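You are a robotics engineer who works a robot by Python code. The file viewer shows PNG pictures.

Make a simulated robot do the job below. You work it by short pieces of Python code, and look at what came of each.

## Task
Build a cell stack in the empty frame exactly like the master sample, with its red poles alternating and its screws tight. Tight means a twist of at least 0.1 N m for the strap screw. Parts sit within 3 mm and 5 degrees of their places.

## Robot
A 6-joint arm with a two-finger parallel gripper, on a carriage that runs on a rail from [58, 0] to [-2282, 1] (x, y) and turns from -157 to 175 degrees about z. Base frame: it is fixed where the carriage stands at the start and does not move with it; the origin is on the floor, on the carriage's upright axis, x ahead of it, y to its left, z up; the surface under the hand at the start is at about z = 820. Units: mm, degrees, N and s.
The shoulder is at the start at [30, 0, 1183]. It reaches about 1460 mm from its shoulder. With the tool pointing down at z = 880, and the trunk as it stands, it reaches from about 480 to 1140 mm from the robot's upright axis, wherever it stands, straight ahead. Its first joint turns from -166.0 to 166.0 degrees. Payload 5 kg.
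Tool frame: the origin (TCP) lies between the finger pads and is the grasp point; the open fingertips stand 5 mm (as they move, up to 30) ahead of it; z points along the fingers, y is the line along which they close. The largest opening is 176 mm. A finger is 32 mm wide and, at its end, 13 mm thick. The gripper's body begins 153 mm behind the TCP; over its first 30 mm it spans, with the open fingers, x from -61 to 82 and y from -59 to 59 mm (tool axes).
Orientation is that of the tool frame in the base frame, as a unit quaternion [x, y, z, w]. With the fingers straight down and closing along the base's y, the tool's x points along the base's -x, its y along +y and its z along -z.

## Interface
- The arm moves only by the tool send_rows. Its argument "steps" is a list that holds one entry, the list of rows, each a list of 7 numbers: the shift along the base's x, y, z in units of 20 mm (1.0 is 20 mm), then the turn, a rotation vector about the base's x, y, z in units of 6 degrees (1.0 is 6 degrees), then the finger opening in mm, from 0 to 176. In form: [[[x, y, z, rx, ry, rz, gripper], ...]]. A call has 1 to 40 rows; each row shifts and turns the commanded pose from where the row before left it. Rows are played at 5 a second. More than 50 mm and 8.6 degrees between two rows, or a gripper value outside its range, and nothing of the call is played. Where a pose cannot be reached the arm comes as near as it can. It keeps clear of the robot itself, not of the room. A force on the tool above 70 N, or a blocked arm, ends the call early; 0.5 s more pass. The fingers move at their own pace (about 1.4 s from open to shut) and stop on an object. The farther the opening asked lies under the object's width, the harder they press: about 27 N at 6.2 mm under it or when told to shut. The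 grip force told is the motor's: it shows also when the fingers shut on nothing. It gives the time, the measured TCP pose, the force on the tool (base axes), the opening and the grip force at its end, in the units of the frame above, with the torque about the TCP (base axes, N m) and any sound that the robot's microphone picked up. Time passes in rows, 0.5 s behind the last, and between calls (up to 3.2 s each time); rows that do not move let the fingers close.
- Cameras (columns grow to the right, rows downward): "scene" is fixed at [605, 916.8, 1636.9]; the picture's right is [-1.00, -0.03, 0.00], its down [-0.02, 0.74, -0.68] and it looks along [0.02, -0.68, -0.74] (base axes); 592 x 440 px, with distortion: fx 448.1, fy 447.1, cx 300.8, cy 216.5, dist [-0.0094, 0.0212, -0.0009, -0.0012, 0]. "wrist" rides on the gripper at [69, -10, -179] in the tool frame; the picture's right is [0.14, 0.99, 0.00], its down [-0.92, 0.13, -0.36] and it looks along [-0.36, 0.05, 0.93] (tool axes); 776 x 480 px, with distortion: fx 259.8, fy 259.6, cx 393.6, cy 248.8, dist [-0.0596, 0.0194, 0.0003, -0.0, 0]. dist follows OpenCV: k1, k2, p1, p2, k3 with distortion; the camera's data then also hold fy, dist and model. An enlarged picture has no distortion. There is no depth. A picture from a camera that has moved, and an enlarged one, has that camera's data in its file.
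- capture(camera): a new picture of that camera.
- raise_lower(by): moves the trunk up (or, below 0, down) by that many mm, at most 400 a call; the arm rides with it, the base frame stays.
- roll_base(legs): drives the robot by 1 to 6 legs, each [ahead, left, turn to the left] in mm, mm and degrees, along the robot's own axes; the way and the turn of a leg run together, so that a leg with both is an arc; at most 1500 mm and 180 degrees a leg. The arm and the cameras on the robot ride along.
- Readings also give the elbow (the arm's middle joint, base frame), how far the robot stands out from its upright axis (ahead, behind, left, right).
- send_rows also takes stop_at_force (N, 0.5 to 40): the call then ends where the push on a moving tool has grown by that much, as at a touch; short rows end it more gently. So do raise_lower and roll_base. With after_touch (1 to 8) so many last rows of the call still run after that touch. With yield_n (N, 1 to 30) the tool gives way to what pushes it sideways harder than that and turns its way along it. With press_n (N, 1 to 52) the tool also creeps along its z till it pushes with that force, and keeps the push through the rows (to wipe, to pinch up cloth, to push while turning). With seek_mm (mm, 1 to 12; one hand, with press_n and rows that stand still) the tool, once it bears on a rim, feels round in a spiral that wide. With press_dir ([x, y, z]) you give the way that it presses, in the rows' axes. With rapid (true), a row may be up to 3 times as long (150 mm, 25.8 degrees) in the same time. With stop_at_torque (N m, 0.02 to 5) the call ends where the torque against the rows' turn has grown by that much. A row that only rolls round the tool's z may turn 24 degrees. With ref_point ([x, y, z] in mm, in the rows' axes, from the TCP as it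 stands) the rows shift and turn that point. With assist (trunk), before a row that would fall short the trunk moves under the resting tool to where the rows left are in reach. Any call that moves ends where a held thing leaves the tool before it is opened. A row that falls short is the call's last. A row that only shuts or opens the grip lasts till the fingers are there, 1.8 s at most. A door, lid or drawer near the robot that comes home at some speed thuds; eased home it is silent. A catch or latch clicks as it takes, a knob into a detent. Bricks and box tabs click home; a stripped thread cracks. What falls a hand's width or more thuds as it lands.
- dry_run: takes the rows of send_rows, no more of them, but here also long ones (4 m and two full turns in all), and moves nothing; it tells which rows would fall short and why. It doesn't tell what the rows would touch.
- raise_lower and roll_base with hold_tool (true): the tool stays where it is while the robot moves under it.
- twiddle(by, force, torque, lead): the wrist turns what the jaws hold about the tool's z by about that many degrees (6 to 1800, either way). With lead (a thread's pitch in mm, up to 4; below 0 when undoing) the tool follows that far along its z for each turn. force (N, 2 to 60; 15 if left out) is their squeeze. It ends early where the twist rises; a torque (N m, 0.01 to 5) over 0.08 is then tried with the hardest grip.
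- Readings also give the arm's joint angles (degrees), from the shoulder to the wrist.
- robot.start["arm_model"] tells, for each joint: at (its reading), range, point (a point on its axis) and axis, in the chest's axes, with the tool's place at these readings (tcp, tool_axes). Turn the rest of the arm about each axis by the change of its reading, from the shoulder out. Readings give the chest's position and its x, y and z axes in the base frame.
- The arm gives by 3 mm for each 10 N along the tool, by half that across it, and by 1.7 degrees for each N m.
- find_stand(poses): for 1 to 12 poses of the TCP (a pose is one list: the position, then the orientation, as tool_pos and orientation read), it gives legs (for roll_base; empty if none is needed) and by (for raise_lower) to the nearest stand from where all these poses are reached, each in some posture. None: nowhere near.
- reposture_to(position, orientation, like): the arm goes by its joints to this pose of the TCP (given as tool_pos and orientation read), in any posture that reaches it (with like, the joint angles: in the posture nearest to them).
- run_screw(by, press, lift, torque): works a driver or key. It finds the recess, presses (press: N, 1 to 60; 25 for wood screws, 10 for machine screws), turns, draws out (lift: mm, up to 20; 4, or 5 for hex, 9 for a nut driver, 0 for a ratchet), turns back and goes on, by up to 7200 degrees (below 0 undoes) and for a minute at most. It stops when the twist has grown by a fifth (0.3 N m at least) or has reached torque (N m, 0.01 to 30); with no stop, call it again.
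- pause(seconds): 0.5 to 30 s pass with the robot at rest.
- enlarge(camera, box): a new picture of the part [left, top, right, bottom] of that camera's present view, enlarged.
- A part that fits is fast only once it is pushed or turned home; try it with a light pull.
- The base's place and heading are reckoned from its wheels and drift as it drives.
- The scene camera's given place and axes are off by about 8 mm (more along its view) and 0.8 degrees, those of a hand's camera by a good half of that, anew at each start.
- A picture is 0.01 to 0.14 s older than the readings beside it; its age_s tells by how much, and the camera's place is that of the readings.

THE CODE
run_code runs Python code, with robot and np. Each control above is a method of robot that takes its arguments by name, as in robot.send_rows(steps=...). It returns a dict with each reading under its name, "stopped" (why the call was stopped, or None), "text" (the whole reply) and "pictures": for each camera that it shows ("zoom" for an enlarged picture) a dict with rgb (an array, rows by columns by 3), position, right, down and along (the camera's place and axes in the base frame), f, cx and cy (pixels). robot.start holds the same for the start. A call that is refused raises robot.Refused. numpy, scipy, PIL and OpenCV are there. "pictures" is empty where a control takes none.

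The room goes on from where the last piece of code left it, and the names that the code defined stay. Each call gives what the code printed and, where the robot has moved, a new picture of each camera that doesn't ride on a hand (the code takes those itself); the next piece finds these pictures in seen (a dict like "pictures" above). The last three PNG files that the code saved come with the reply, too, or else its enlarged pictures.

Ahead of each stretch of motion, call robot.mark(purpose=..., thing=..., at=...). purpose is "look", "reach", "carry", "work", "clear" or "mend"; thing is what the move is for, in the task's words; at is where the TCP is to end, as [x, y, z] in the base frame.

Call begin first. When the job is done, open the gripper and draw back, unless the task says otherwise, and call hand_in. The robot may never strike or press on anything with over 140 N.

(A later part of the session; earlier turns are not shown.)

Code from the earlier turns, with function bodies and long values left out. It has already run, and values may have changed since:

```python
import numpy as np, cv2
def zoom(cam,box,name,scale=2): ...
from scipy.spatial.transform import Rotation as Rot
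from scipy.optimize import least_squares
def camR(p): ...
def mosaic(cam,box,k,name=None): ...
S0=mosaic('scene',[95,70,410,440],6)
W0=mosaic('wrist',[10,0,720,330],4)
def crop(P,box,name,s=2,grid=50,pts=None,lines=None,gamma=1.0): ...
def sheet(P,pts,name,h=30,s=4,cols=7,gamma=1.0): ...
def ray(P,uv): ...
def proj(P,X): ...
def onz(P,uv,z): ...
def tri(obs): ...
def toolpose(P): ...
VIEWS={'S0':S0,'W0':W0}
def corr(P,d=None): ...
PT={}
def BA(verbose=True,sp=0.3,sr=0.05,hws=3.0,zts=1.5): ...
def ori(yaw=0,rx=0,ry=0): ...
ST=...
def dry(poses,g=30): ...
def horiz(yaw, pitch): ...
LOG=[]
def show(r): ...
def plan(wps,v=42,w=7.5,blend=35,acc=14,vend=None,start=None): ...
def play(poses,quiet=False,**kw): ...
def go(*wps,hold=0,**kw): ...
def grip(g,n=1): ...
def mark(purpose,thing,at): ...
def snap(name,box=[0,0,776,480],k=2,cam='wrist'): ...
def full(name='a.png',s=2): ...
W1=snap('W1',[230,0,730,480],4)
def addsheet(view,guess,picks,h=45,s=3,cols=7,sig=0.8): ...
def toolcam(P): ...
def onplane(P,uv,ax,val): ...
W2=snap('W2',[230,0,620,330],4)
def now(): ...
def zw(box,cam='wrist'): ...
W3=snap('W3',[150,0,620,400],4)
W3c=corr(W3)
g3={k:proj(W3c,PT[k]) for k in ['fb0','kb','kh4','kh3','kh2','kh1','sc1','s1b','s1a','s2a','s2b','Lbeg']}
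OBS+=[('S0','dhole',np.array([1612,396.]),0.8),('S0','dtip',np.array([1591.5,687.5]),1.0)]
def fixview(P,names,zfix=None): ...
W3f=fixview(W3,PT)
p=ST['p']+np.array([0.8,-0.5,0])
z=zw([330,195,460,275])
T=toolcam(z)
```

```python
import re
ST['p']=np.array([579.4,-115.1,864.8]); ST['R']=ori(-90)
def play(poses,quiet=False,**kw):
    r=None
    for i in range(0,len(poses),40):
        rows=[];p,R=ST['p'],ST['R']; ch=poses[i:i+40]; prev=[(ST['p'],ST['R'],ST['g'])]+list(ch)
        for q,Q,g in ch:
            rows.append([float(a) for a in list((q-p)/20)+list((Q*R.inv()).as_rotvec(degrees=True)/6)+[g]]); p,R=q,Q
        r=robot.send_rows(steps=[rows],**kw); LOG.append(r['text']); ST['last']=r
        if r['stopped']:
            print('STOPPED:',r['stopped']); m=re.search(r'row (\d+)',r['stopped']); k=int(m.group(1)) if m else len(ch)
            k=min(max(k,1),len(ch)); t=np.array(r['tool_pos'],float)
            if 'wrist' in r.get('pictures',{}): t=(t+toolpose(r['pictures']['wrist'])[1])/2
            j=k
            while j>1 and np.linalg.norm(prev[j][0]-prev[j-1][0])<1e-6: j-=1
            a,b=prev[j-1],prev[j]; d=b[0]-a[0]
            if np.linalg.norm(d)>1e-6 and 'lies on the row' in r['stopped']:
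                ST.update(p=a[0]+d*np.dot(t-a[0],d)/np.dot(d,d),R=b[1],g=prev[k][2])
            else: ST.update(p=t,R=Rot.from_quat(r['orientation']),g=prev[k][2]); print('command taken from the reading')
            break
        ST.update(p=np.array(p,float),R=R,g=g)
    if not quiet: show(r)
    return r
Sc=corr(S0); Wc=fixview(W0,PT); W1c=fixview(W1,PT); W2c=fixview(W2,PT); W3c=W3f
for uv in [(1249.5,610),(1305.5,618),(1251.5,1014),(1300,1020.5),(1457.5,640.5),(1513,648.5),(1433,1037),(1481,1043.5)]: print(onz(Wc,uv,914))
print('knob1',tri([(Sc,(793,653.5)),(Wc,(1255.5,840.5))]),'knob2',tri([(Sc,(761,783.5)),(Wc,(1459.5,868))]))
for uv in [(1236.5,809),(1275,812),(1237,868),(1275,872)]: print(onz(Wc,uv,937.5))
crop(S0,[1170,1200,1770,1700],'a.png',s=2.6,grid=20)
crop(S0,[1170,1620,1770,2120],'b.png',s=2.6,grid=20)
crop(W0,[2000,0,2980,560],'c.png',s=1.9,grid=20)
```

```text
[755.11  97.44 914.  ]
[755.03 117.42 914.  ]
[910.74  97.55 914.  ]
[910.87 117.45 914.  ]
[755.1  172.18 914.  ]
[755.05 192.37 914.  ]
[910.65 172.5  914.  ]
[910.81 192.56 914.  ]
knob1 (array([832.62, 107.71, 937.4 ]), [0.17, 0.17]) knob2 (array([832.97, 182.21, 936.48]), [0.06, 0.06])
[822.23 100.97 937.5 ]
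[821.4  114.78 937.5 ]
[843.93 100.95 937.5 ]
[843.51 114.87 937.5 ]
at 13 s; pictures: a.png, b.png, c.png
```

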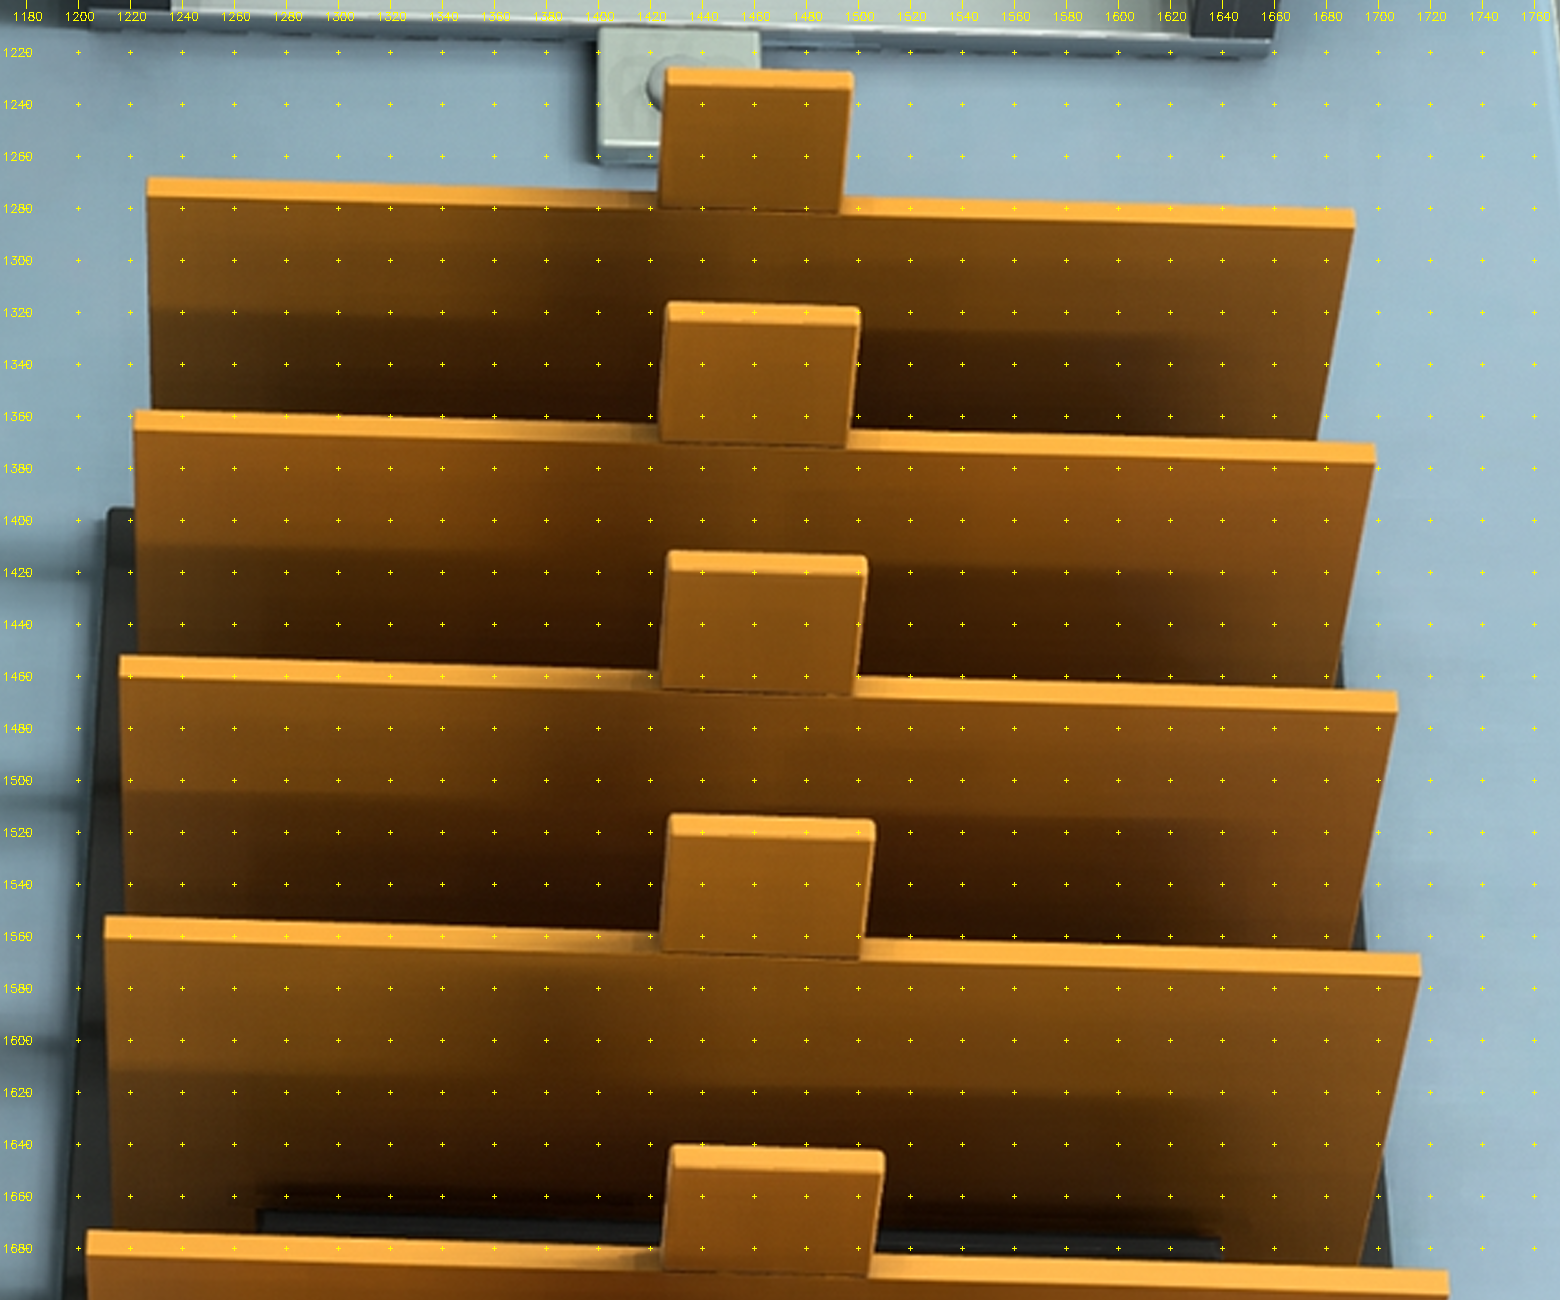

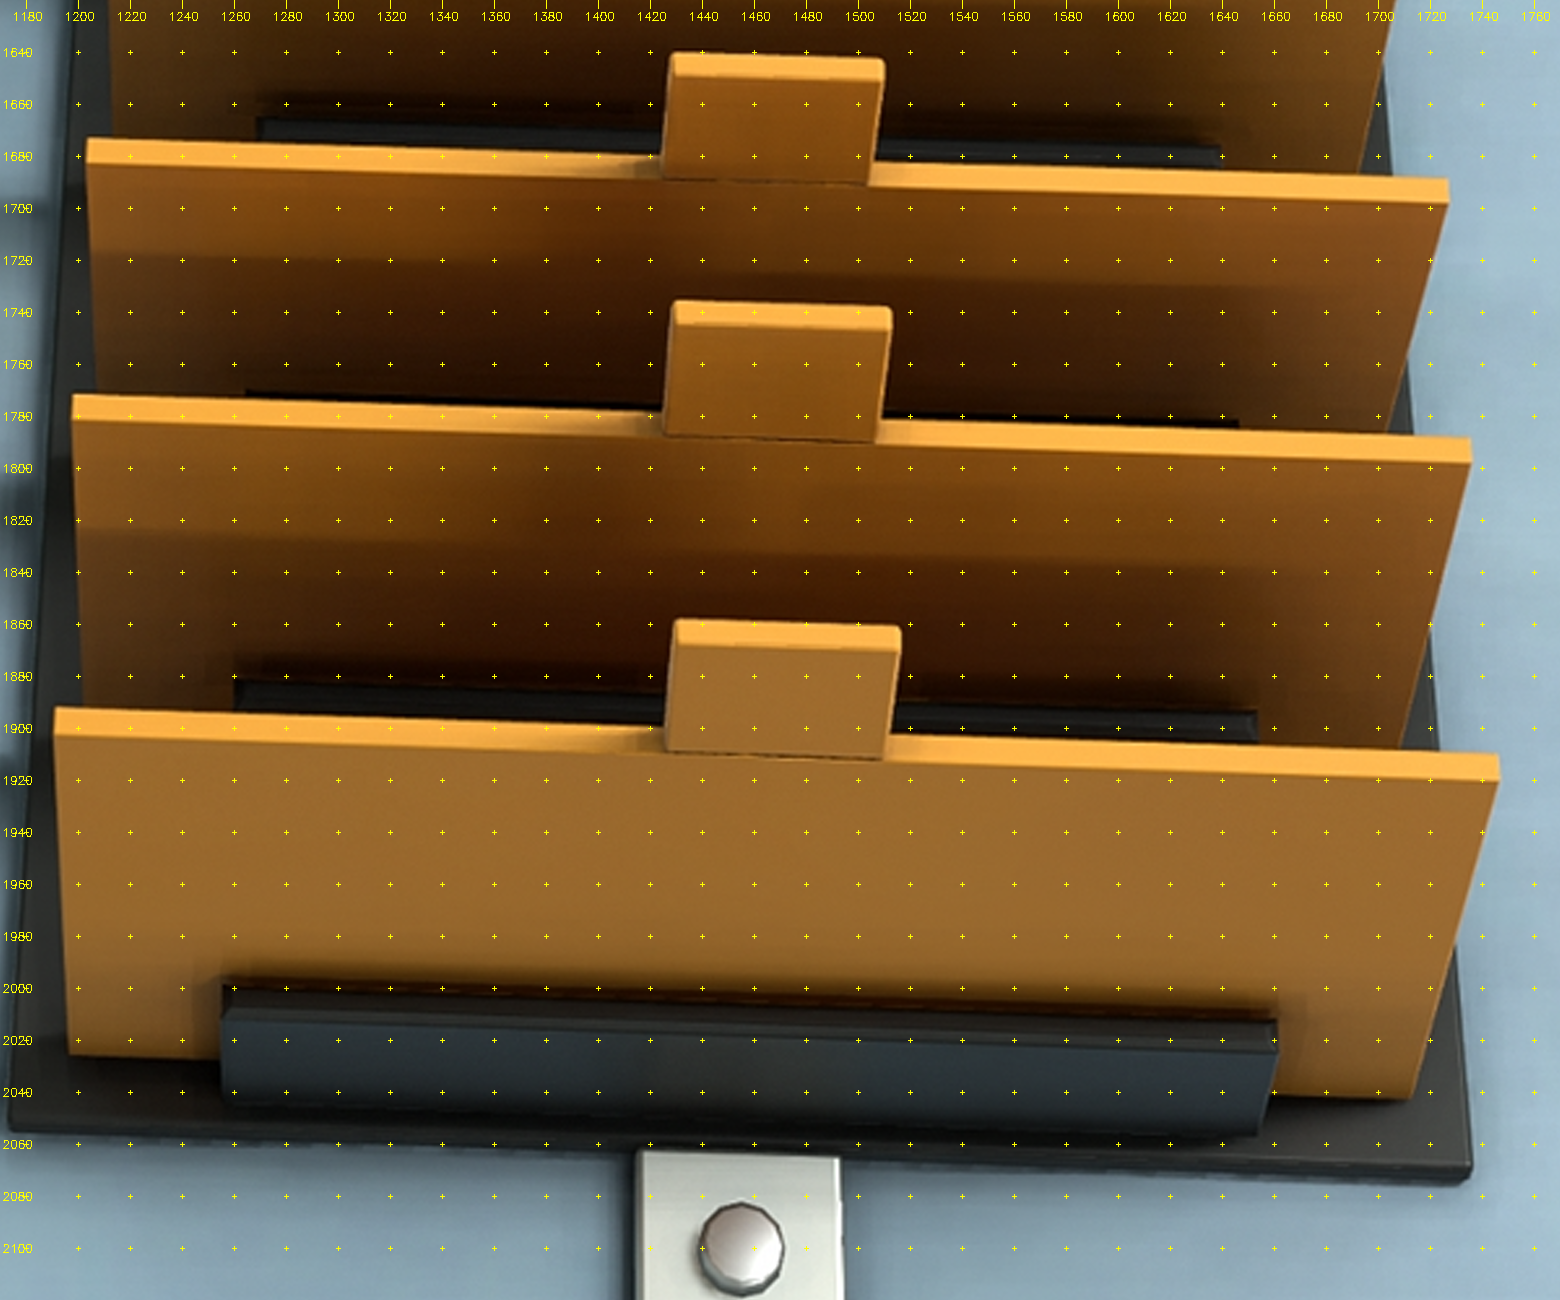

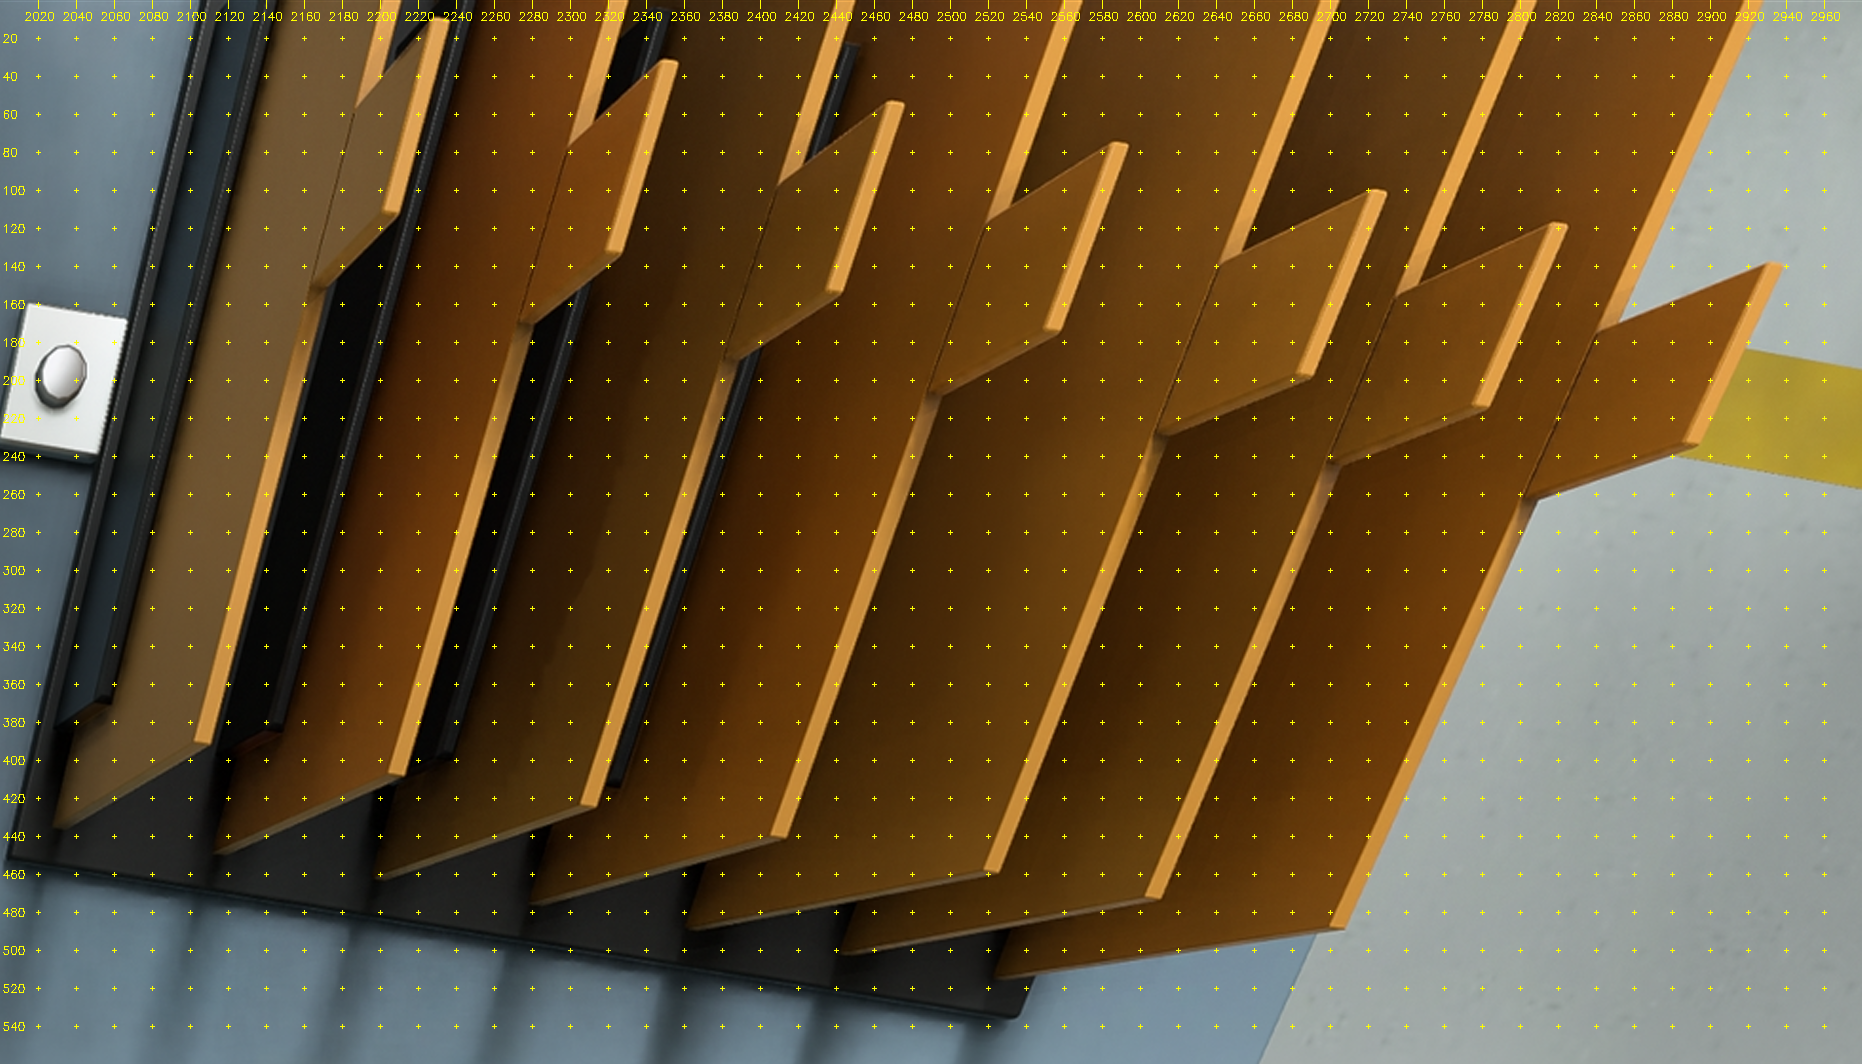

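```python
sL=[(1226.5,1272),(1222,1361.5),(1216,1456),(1210,1556.5),(1203,1677.5),(1197.5,1776.5),(1190.5,1897.5)]
sR=[(1690.5,1284),(1699,1374.5),(1707.5,1470),(1716.5,1571.5),(1727,1693.5),(1735.5,1793.5),(1746.5,1915.5)]
wL=[(2106.5,391),(2208.5,407.5),(2310,424),(2410,440),(2522,458.5),(2607.5,472.5),(2704,489)]
wB=[(2031,436),(2115,449),(2198,462),(2281,476),(2364,489),(2444,502),(2526,515)]
sT=[(1461.5,1230),(1463.5,1320),(1465,1416),(1467,1517.5),(1468.5,1645),(1471,1741),(1473,1864)]
wT=[(2218,61),(2338,82),(2455,103),(2571,124),(2706,149),(2800,165),(2912,186)]
SP=[]
for i in range(7):
    a,e=tri([(Sc,sL[i]),(Wc,wL[i])]); t,e2=tri([(Sc,sT[i]),(Wc,wT[i])]); b=onz(Sc,sR[i],a[2]); bo=onz(Wc,wB[i],824.8)
    print(i,a,b,'tab',t,'bottom',bo,e,e2); SP.append(dict(tab=t,bot=bo,xc=(a[0]+b[0])/2))
mark('clear','strap screw left in the screw block',(579.4,-115.1,900))
grip(17,2)
mark('reach','first end plate',(833,107.4,917))
r=go(((579.4,-115.1,930),None,17),((660,-40,1005),ori(-55),34),((833,107.4,1005),ori(0),34),((833,107.4,985),),hold=1); now()
W4=snap('W4',[200,0,620,400],3); W4c=corr(W4)
crop(W4,[0,0,W4['rgb'].shape[1],W4['rgb'].shape[0]],'b.png',s=1.2,grid=100,pts=[proj(W4c,PT[k]) for k in PT if k[0] not in 'LR'])
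```

```text
0 [646.03 384.29 908.75] [490.37 383.81 908.75] tab [568.22 383.29 934.51] bottom [645.88 386.81 824.8 ] [0.04, 0.04] [0.16, 0.16]
1 [645.89 420.19 908.73] [490.18 419.83 908.73] tab [568.13 419.31 934.82] bottom [645.7  422.73 824.8 ] [0.12, 0.12] [0.08, 0.08]
2 [645.99 456.17 908.98] [490.17 455.93 908.98] tab [568.07 455.14 934.6 ] bottom [645.58 458.52 824.8 ] [0.04, 0.04] [0.15, 0.15]
3 [645.96 492.07 908.93] [490.13 491.94 908.93] tab [568.   491.01 934.54] bottom [645.81 494.73 824.8 ] [0.05, 0.05] [0.11, 0.11]
4 [645.99 532.72 908.95] [490.2  532.58 908.95] tab [568.18 533.26 934.62] bottom [645.68 531.1  824.8 ] [0.02, 0.02] [0.11, 0.11]
5 [645.97 564.01 908.99] [490.28 563.92 908.99] tab [567.9  563.   934.48] bottom [645.73 566.51 824.8 ] [0.01, 0.01] [0.12, 0.12]
6 [646.05 599.96 908.8 ] [490.16 599.82 908.8 ] tab [567.96 599.   934.4 ] bottom [645.66 603.04 824.8 ] [0.09, 0.09] [0.05, 0.05]
t 13.3 pos [579.1, -113.5, 864.5] err [-0.3  1.6 -0.3] rot [-0.24  0.24 -0.  ] F [-0.4, 0.1, -0.5] T [0.02, 0.02, 0.05] w 16.9 gf 0.0 stop None {}
t 17.3 pos [832.4, 107.0, 984.2] err [-0.6 -0.4 -0.8] rot [-0.11 -0.23  0.  ] F [0.0, -0.2, -1.9] T [-0.02, -0.02, 0.03] w 33.8 gf 0.0 stop None {}
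rest pose [833.61 107.68 985.88] err [0.61 0.28 0.88] rot [-0.13 -0.21  0.07]
at 17 s; pictures: scene, b.png
```

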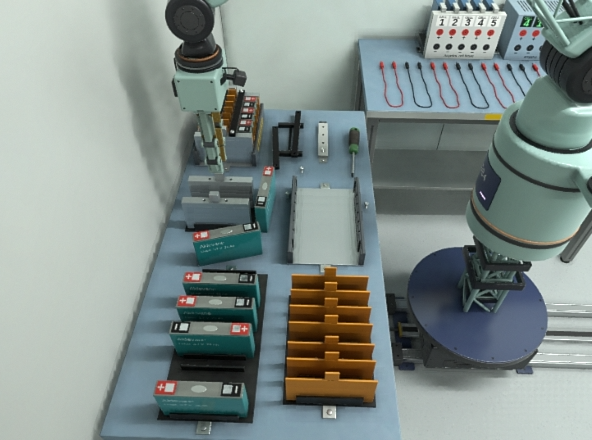

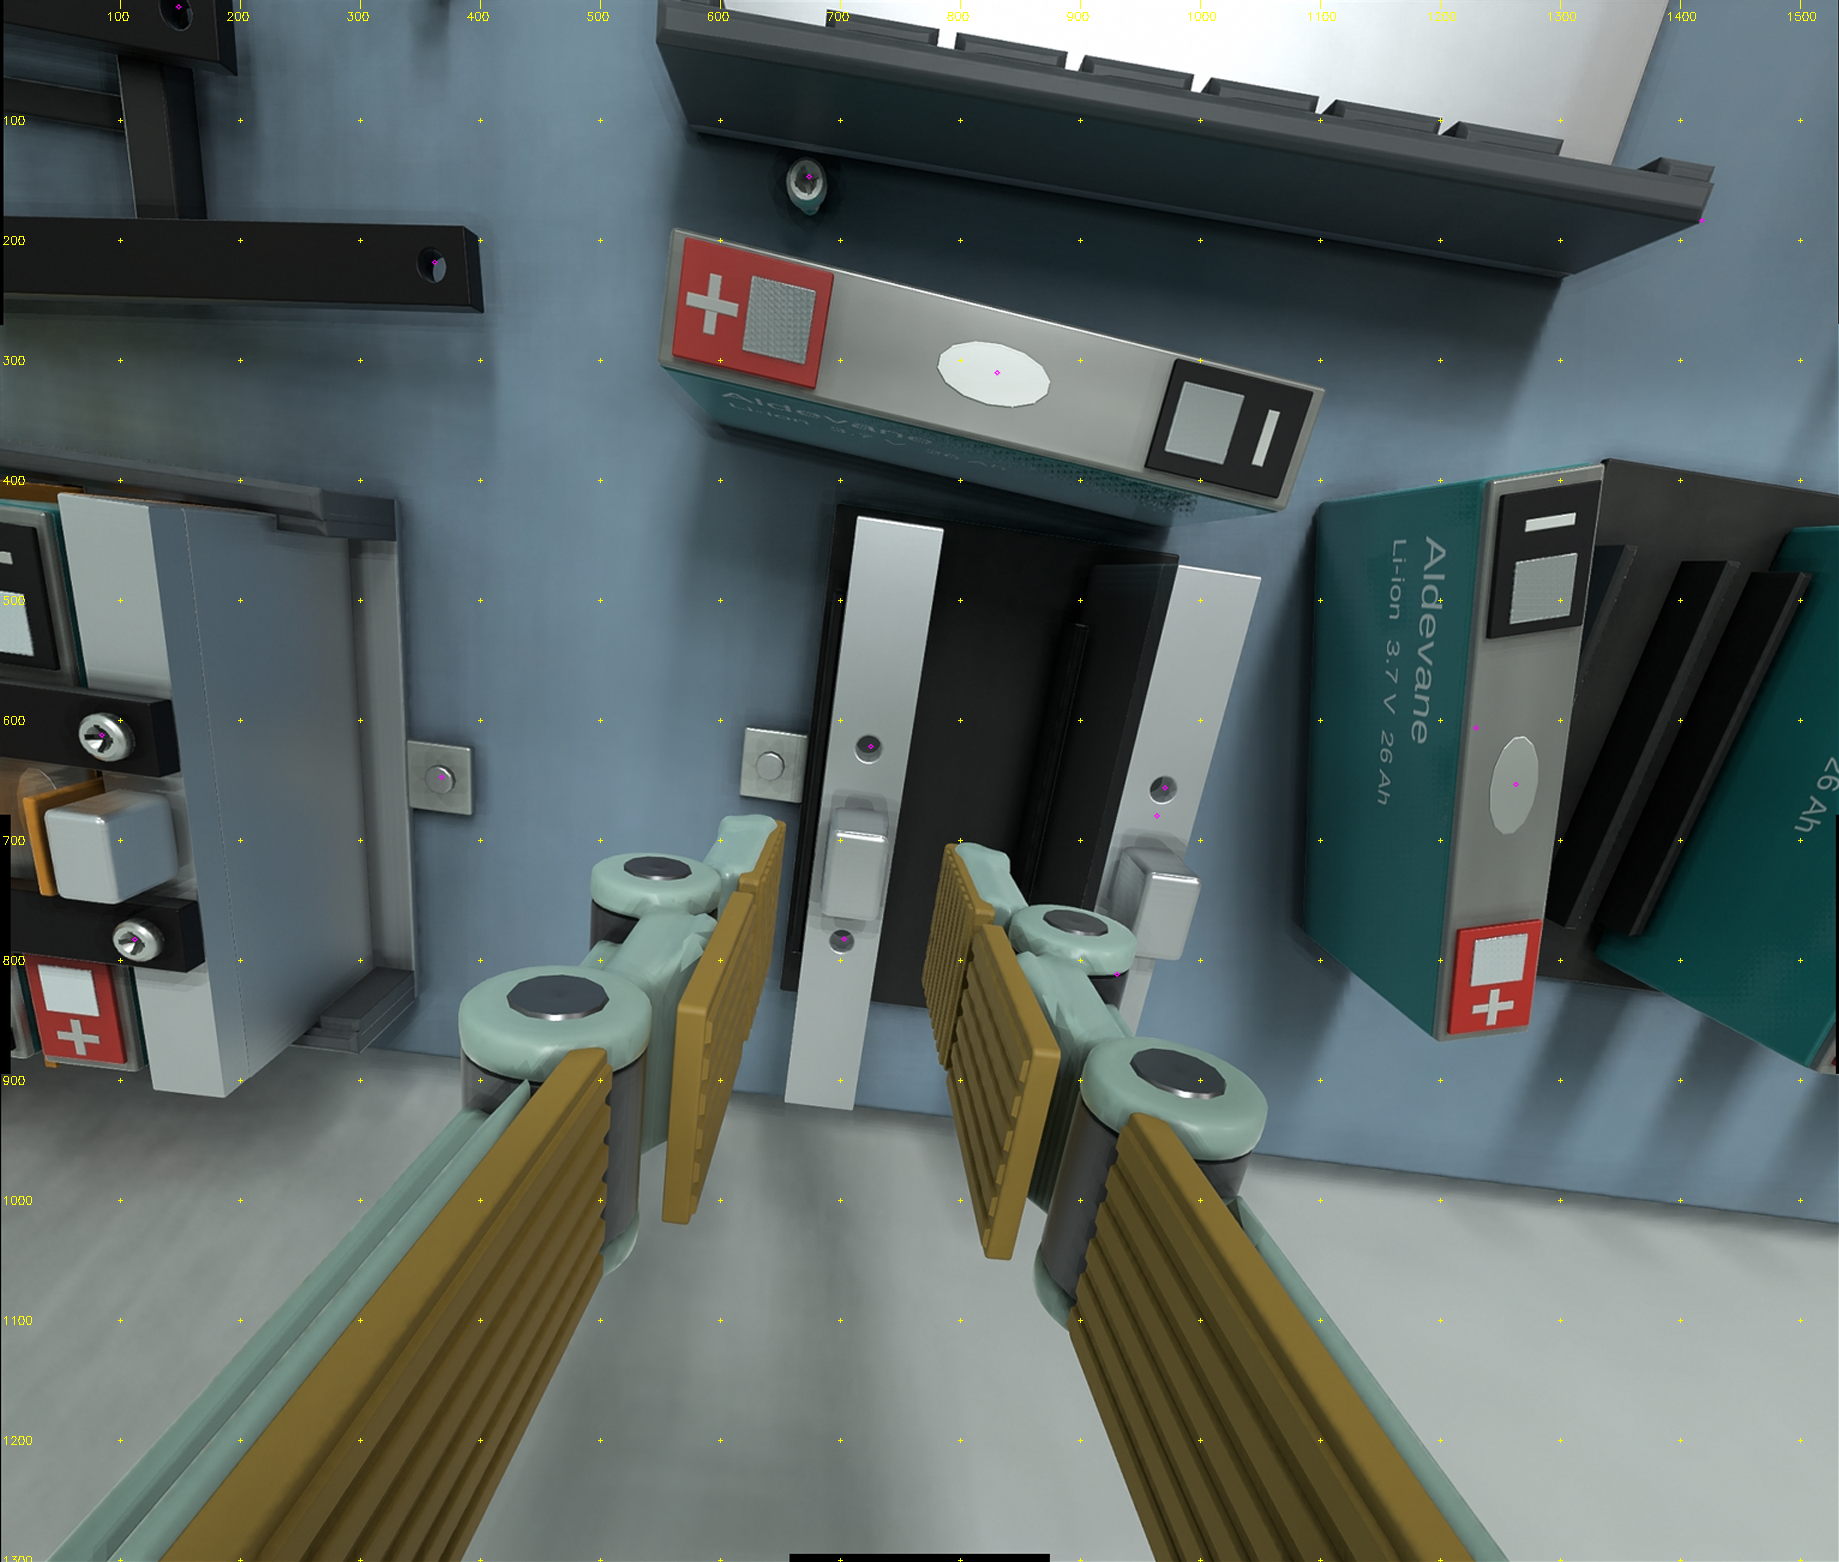

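```python
g4={k:proj(W4c,PT[k]) for k in ['e1a','e1b','e2b','mb','m3','m4','s2b','sc2','cA','cB','Tp']}
sheet(W4,g4,'a.png',h=54,s=3,cols=6,gamma=0.7)
```

```text
at 17 s; pictures: a.png
```

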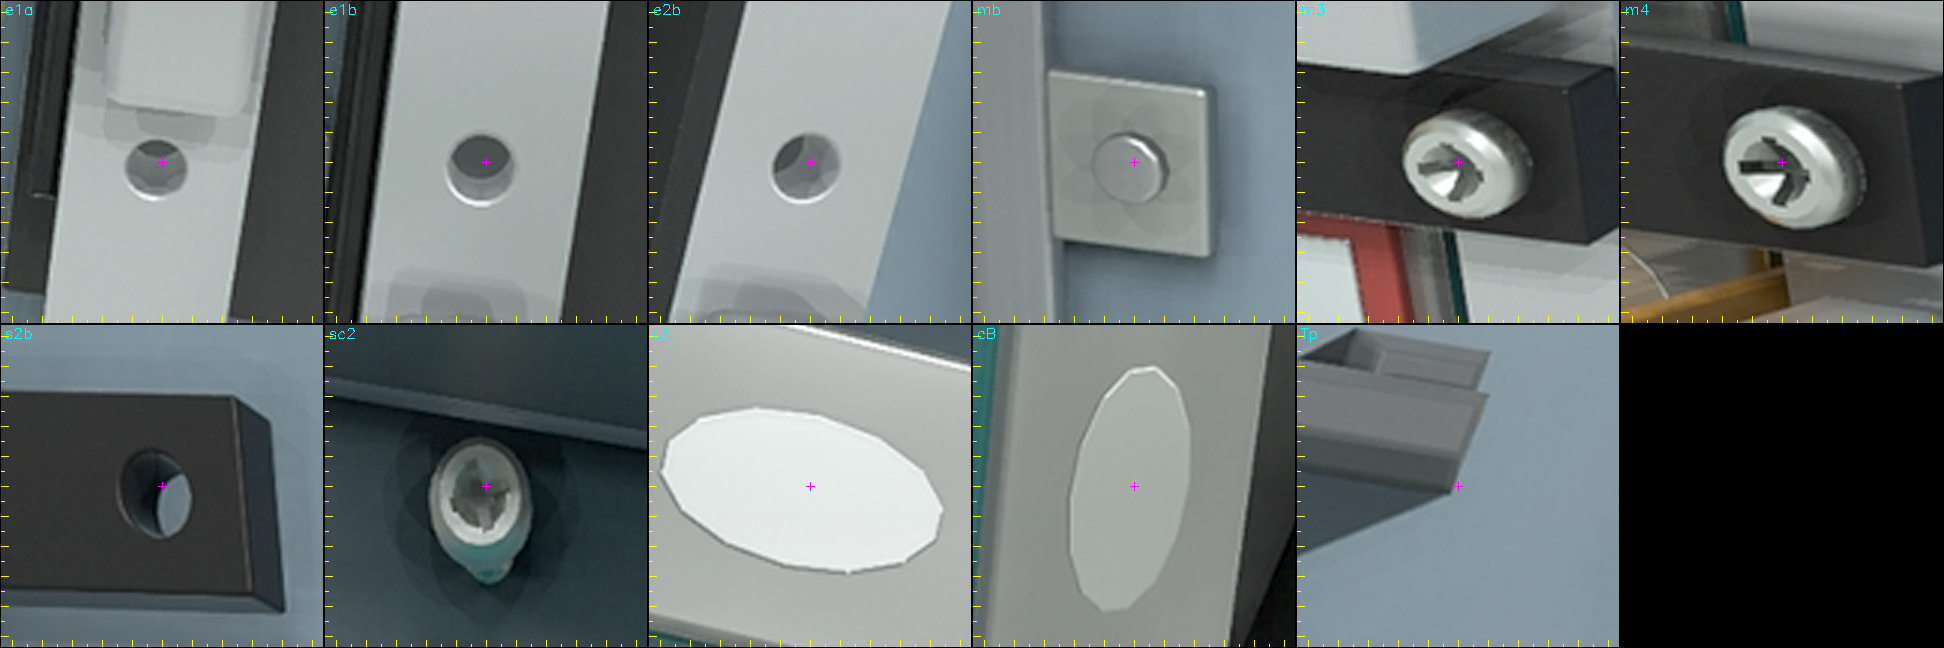

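```python
addsheet('W4',g4,dict(e1a=(156,170),e1b=(481,169),e2b=(806,168),mb=(1127,166),m3=(1452,167),m4=(1775,167),s2b=(154,494),sc2=(479,493),cA=(802,490),cB=(1130,489),Tp=(1452,492)),h=54,s=3,cols=6)
x=BA(verbose=False,sp=0.7,sr=0.1)
for k in ['e1a','e1b','e2a','e2b','L0','L7','R7','R6a','R2a','R3a','R3b','fb0','fb1','kh4','sc1','sc2','sc4','m1','m2','m3','m4','cA','cB','cC','cD','cE','cF']: print(k,PT[k])
W4f=fixview(W4,PT); print('true',W4f['tool'],'cmd',ST['p'],(Rot.from_matrix(W4f['toolR'])*ST['R'].inv()).as_rotvec(degrees=True))
c=(PT['e1a']+PT['e1b'])/2; d=c-W4f['tool']; print(c,d)
```

```text
rms 0.42881894068072735 scene [-6.73 -4.3  -8.73  0.85 -0.17 -0.39] [1.36 1.5  2.23 0.06 0.07 0.06] 
wrist [ 0.68 -3.23 16.49 -0.21 -0.06  0.06] [0.28 0.61 1.63 0.07 0.07 0.05] pad [15.89 88.24  4.16 40.36 89.91 -0.01]
W0 [ 0.86 -0.41  0.06 -0.05 -0.02  0.02]
W1 [-0.42 -0.11  0.02 -0.06  0.02 -0.08]
W2 [-0.47  0.12 -0.14  0.    0.01  0.04]
W3 [ 0.39  0.06  0.26  0.   -0.06  0.05]
W4 [-0.35  0.35 -0.26 -0.    0.03 -0.02]
e1a [859.32 107.35 913.97]
e1b [807.34 107.2  913.96]
e2a [859.21 182.43 913.96]
e2b [807.28 182.21 913.97]
L0 [498.16  49.97 825.53]
L7 [498.25 278.49 825.52]
R7 [648.15 278.49 825.52]
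R6a [648.01 253.75 825.53]
R2a [648.26 131.66 825.53]
R3a [648.16 162.32 825.53]
R3b [648.24 135.75 825.53]
fb0 [573.24  24.72 827.7 ]
fb1 [573.37 304.61 827.61]
kh4 [ 578.43 -115.43  831.91]
sc1 [638.09 -31.75 839.06]
sc2 [672.34  71.59 839.03]
sc4 [468.37 102.11 839.04]
m1 [ 879.07 -278.94  927.31]
m2 [ 827.13 -279.03  927.34]
m3 [879.02 -71.63 927.32]
m4 [827.1  -71.68 927.33]
cA [722.97 123.26 909.41]
cB [794.73 272.63 909.4 ]
cC [787.99 400.63 913.25]
cD [787.99 456.65 913.25]
cE [787.99 512.45 913.25]
cF [787.89 624.35 913.2 ]
true [833.25 108.03 985.61] cmd [833.  107.4 985. ] [-0.13 -0.18  0.05]
[833.33 107.27 913.97] [  0.08  -0.76 -71.64]
at 17 s; pictures: none, as the robot has not moved
```

```python
r=go(((833.1,106.8,917),),v=30,vend=8)
r=grip(12,2); now()
H=snap('H_ep1',[300,60,480,400],4); T=toolcam(H)
def box_lines(P,c,half,R=np.eye(3),edges='top'):
    C=[np.array(c)+R@(np.array(half)*[sx,sy,sz]) for sz in(-1,1) for sx,sy in((-1,-1),(1,-1),(1,1),(-1,1))]
    U=proj(P,C); E=[(0,1),(1,2),(2,3),(3,0)] if edges=='lo' else [(4,5),(5,6),(6,7),(7,4)] if edges=='top' else [(0,1),(1,2),(2,3),(3,0),(4,5),(5,6),(6,7),(7,4),(0,4),(1,5),(2,6),(3,7)]
    return [(U[a],U[b]) for a,b in E]
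crop(H,[0,0,H['rgb'].shape[1],H['rgb'].shape[0]],'a.png',s=1,grid=50,lines=box_lines(T,(0,0,3.6),(77.9,10,0)))
```

```text
t 18.7 pos [833.5, 107.2, 917.2] err [0.4 0.4 0.2] rot [-0.11 -0.23  0.  ] F [0.5, 0.2, -0.3] T [-0.02, 0.05, -0.02] w 33.8 gf 0.1 stop None {}
t 19.6 pos [833.4, 107.1, 917.3] err [0.3 0.3 0.3] rot [-0.11 -0.23  0.  ] F [-1.3, -1.4, 0.8] T [0.01, 0.14, 0.09] w 19.8 gf 21.7 stop None {}
rest pose [833.45 108.04 918.18] err [0.35 1.24 1.18] rot [-0.06 -0.13  0.04]
at 20 s; pictures: scene, a.png
```

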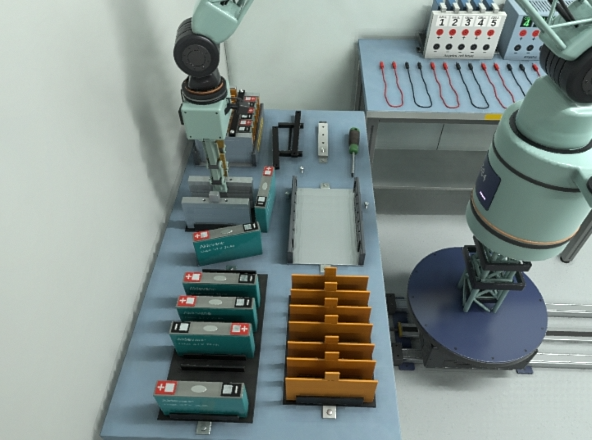

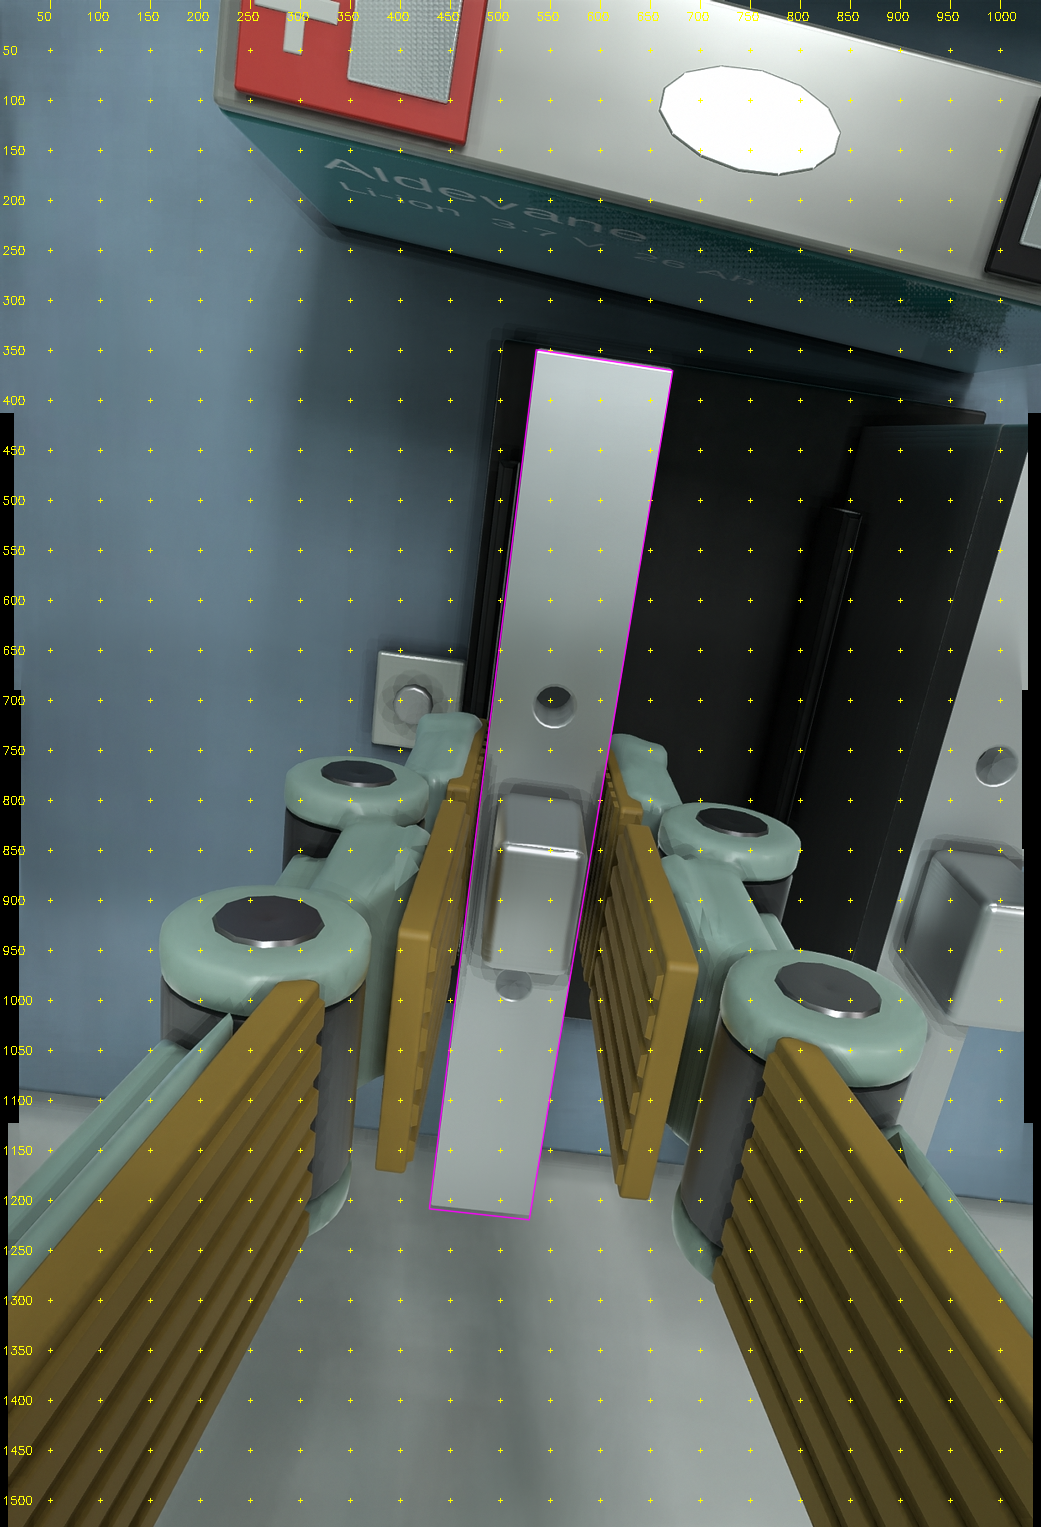

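```python
FX,FY,PITCH,ZF=573.25,164.3,30.6,825.5
mark('carry','first end plate',(FX,61,918))
ST['g']=8
r=go(((833.1,106.8,1030),),((FX,62.0,1030),),((FX,62.0,976),),hold=2,blend=25); now()
def frame_lines(P):
    L=[]
    ys=[(-127.5,-114.2)]+[(-3*PITCH+i*PITCH+2.05,-3*PITCH+(i+1)*PITCH-2.05) for i in range(6)]+[(114.2,127.5)]
    for sx in(-1,1):
        for a,b in ys:
            C=[(FX+sx*74.95,FY+a,866.8),(FX+sx*74.95,FY+b,866.8),(FX+sx*74.95,FY+b,ZF),(FX+sx*74.95,FY+a,ZF)]
            U=proj(P,C); L+=[(U[i],U[(i+1)%4]) for i in range(4)]
        U=proj(P,[(FX+sx*86.8,FY-127.7,868.6),(FX+sx*86.8,FY+127.7,868.6)]); L.append((U[0],U[1]))
    return L
def cmdview(P,off=(0,0,0)):
    """the picture's camera as if the tool stood exactly at the commanded pose"""
    T=toolcam(P); R=ST['R'].as_matrix(); V=dict(T); V['position']=ST['p']+np.array(off)+R@T['position']
    for k in('right','down','along'): V[k]=R@T[k]
    V['tool']=ST['p']+np.array(off); V['toolR']=R; return V
H=snap('W5',[280,60,620,400],4); T=toolcam(H); V=cmdview(H)
crop(H,[0,0,H['rgb'].shape[1],H['rgb'].shape[0]],'a.png',s=1.1,grid=50,lines=box_lines(T,(0,0,3.6),(77.9,10,0))+frame_lines(V),pts=[proj(V,PT[k]) for k in ('fb0','fb1','sc2','sc4','sc1')],gamma=0.75)
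```

```text
t 22.9 pos [573.6, 62.3, 975.6] err [ 0.35  0.3  -0.4 ] rot [-0.11 -0.23  0.  ] F [-0.6, -0.4, -7.3] T [0.04, 0.06, -0.02] w 19.8 gf 21.6 stop None {}
rest pose [573.94  62.67 977.64] err [0.69 0.67 1.64] rot [-0.07 -0.09 -0.  ]
at 23 s; pictures: scene, a.png
```

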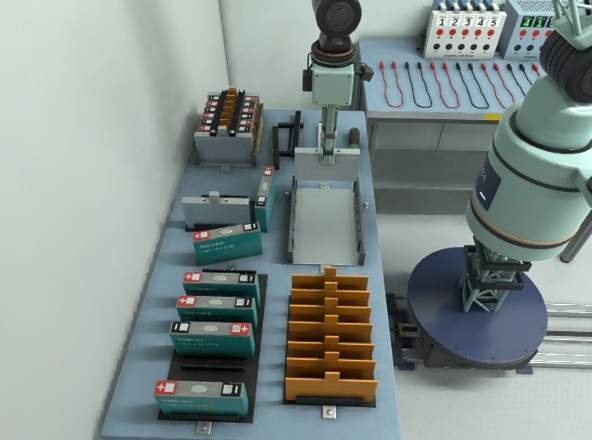

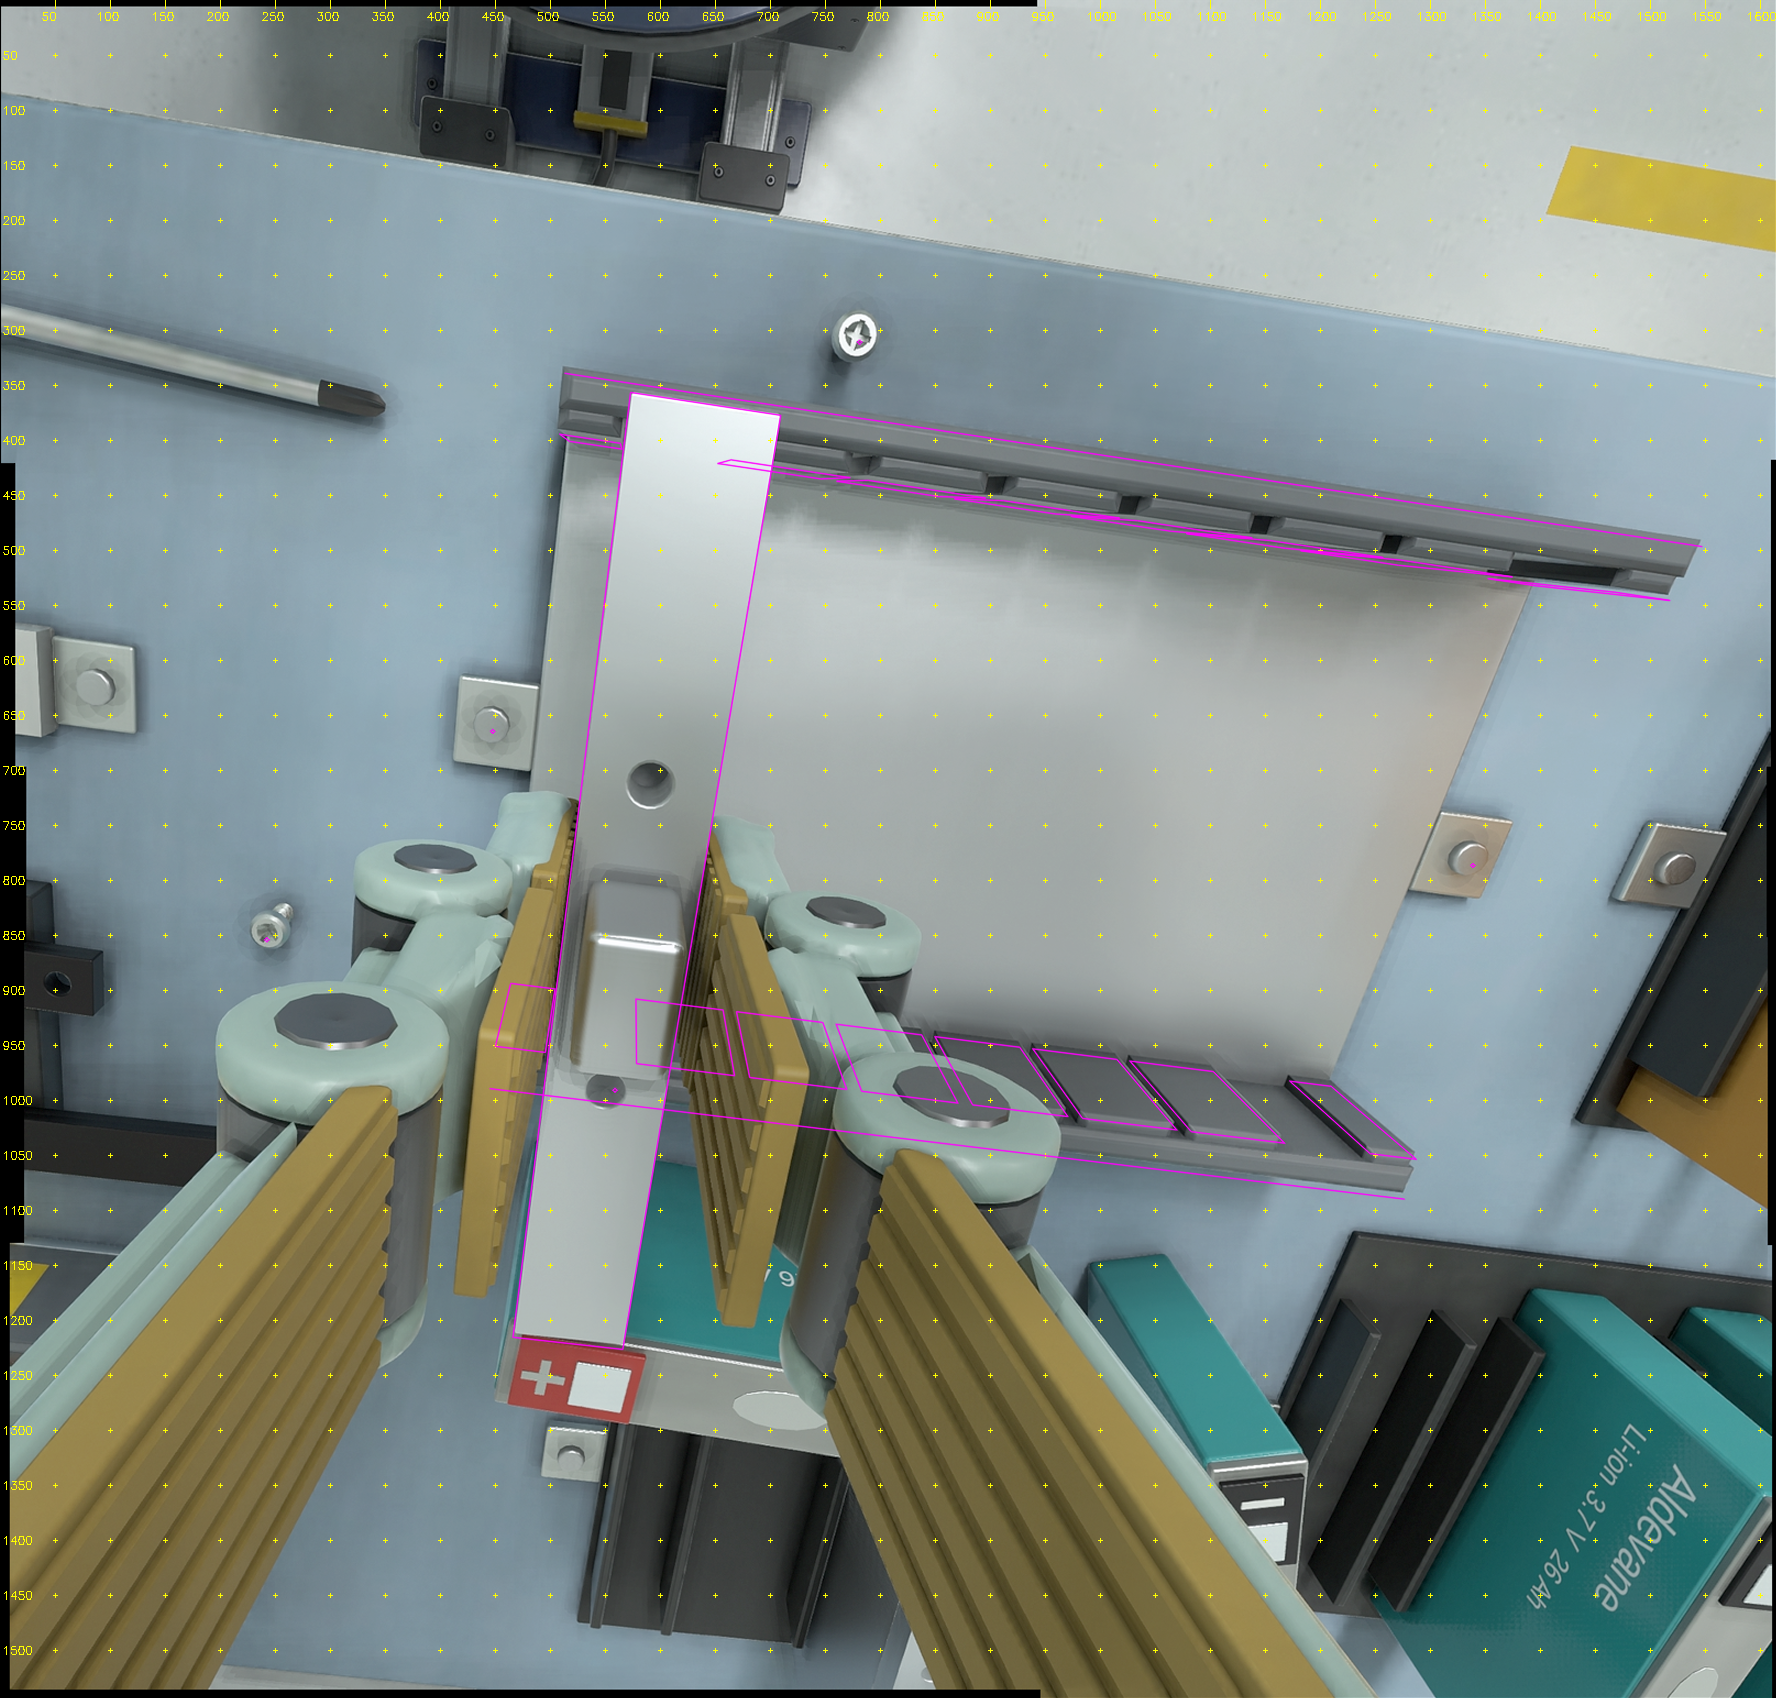

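```python
W5=H; W5c=corr(W5)
g5={k:proj(W5c,PT[k]) for k in ['fb0','fb1','kb','sc4','sc1','s1b','dtip','Rend','R7','Tp','cA']}
g5['sb']=np.array([1676,868])/1.1
sheet(W5,g5,'a.png',h=40,s=4,cols=6,gamma=0.7)
```

```text
at 23 s; pictures: a.png
```

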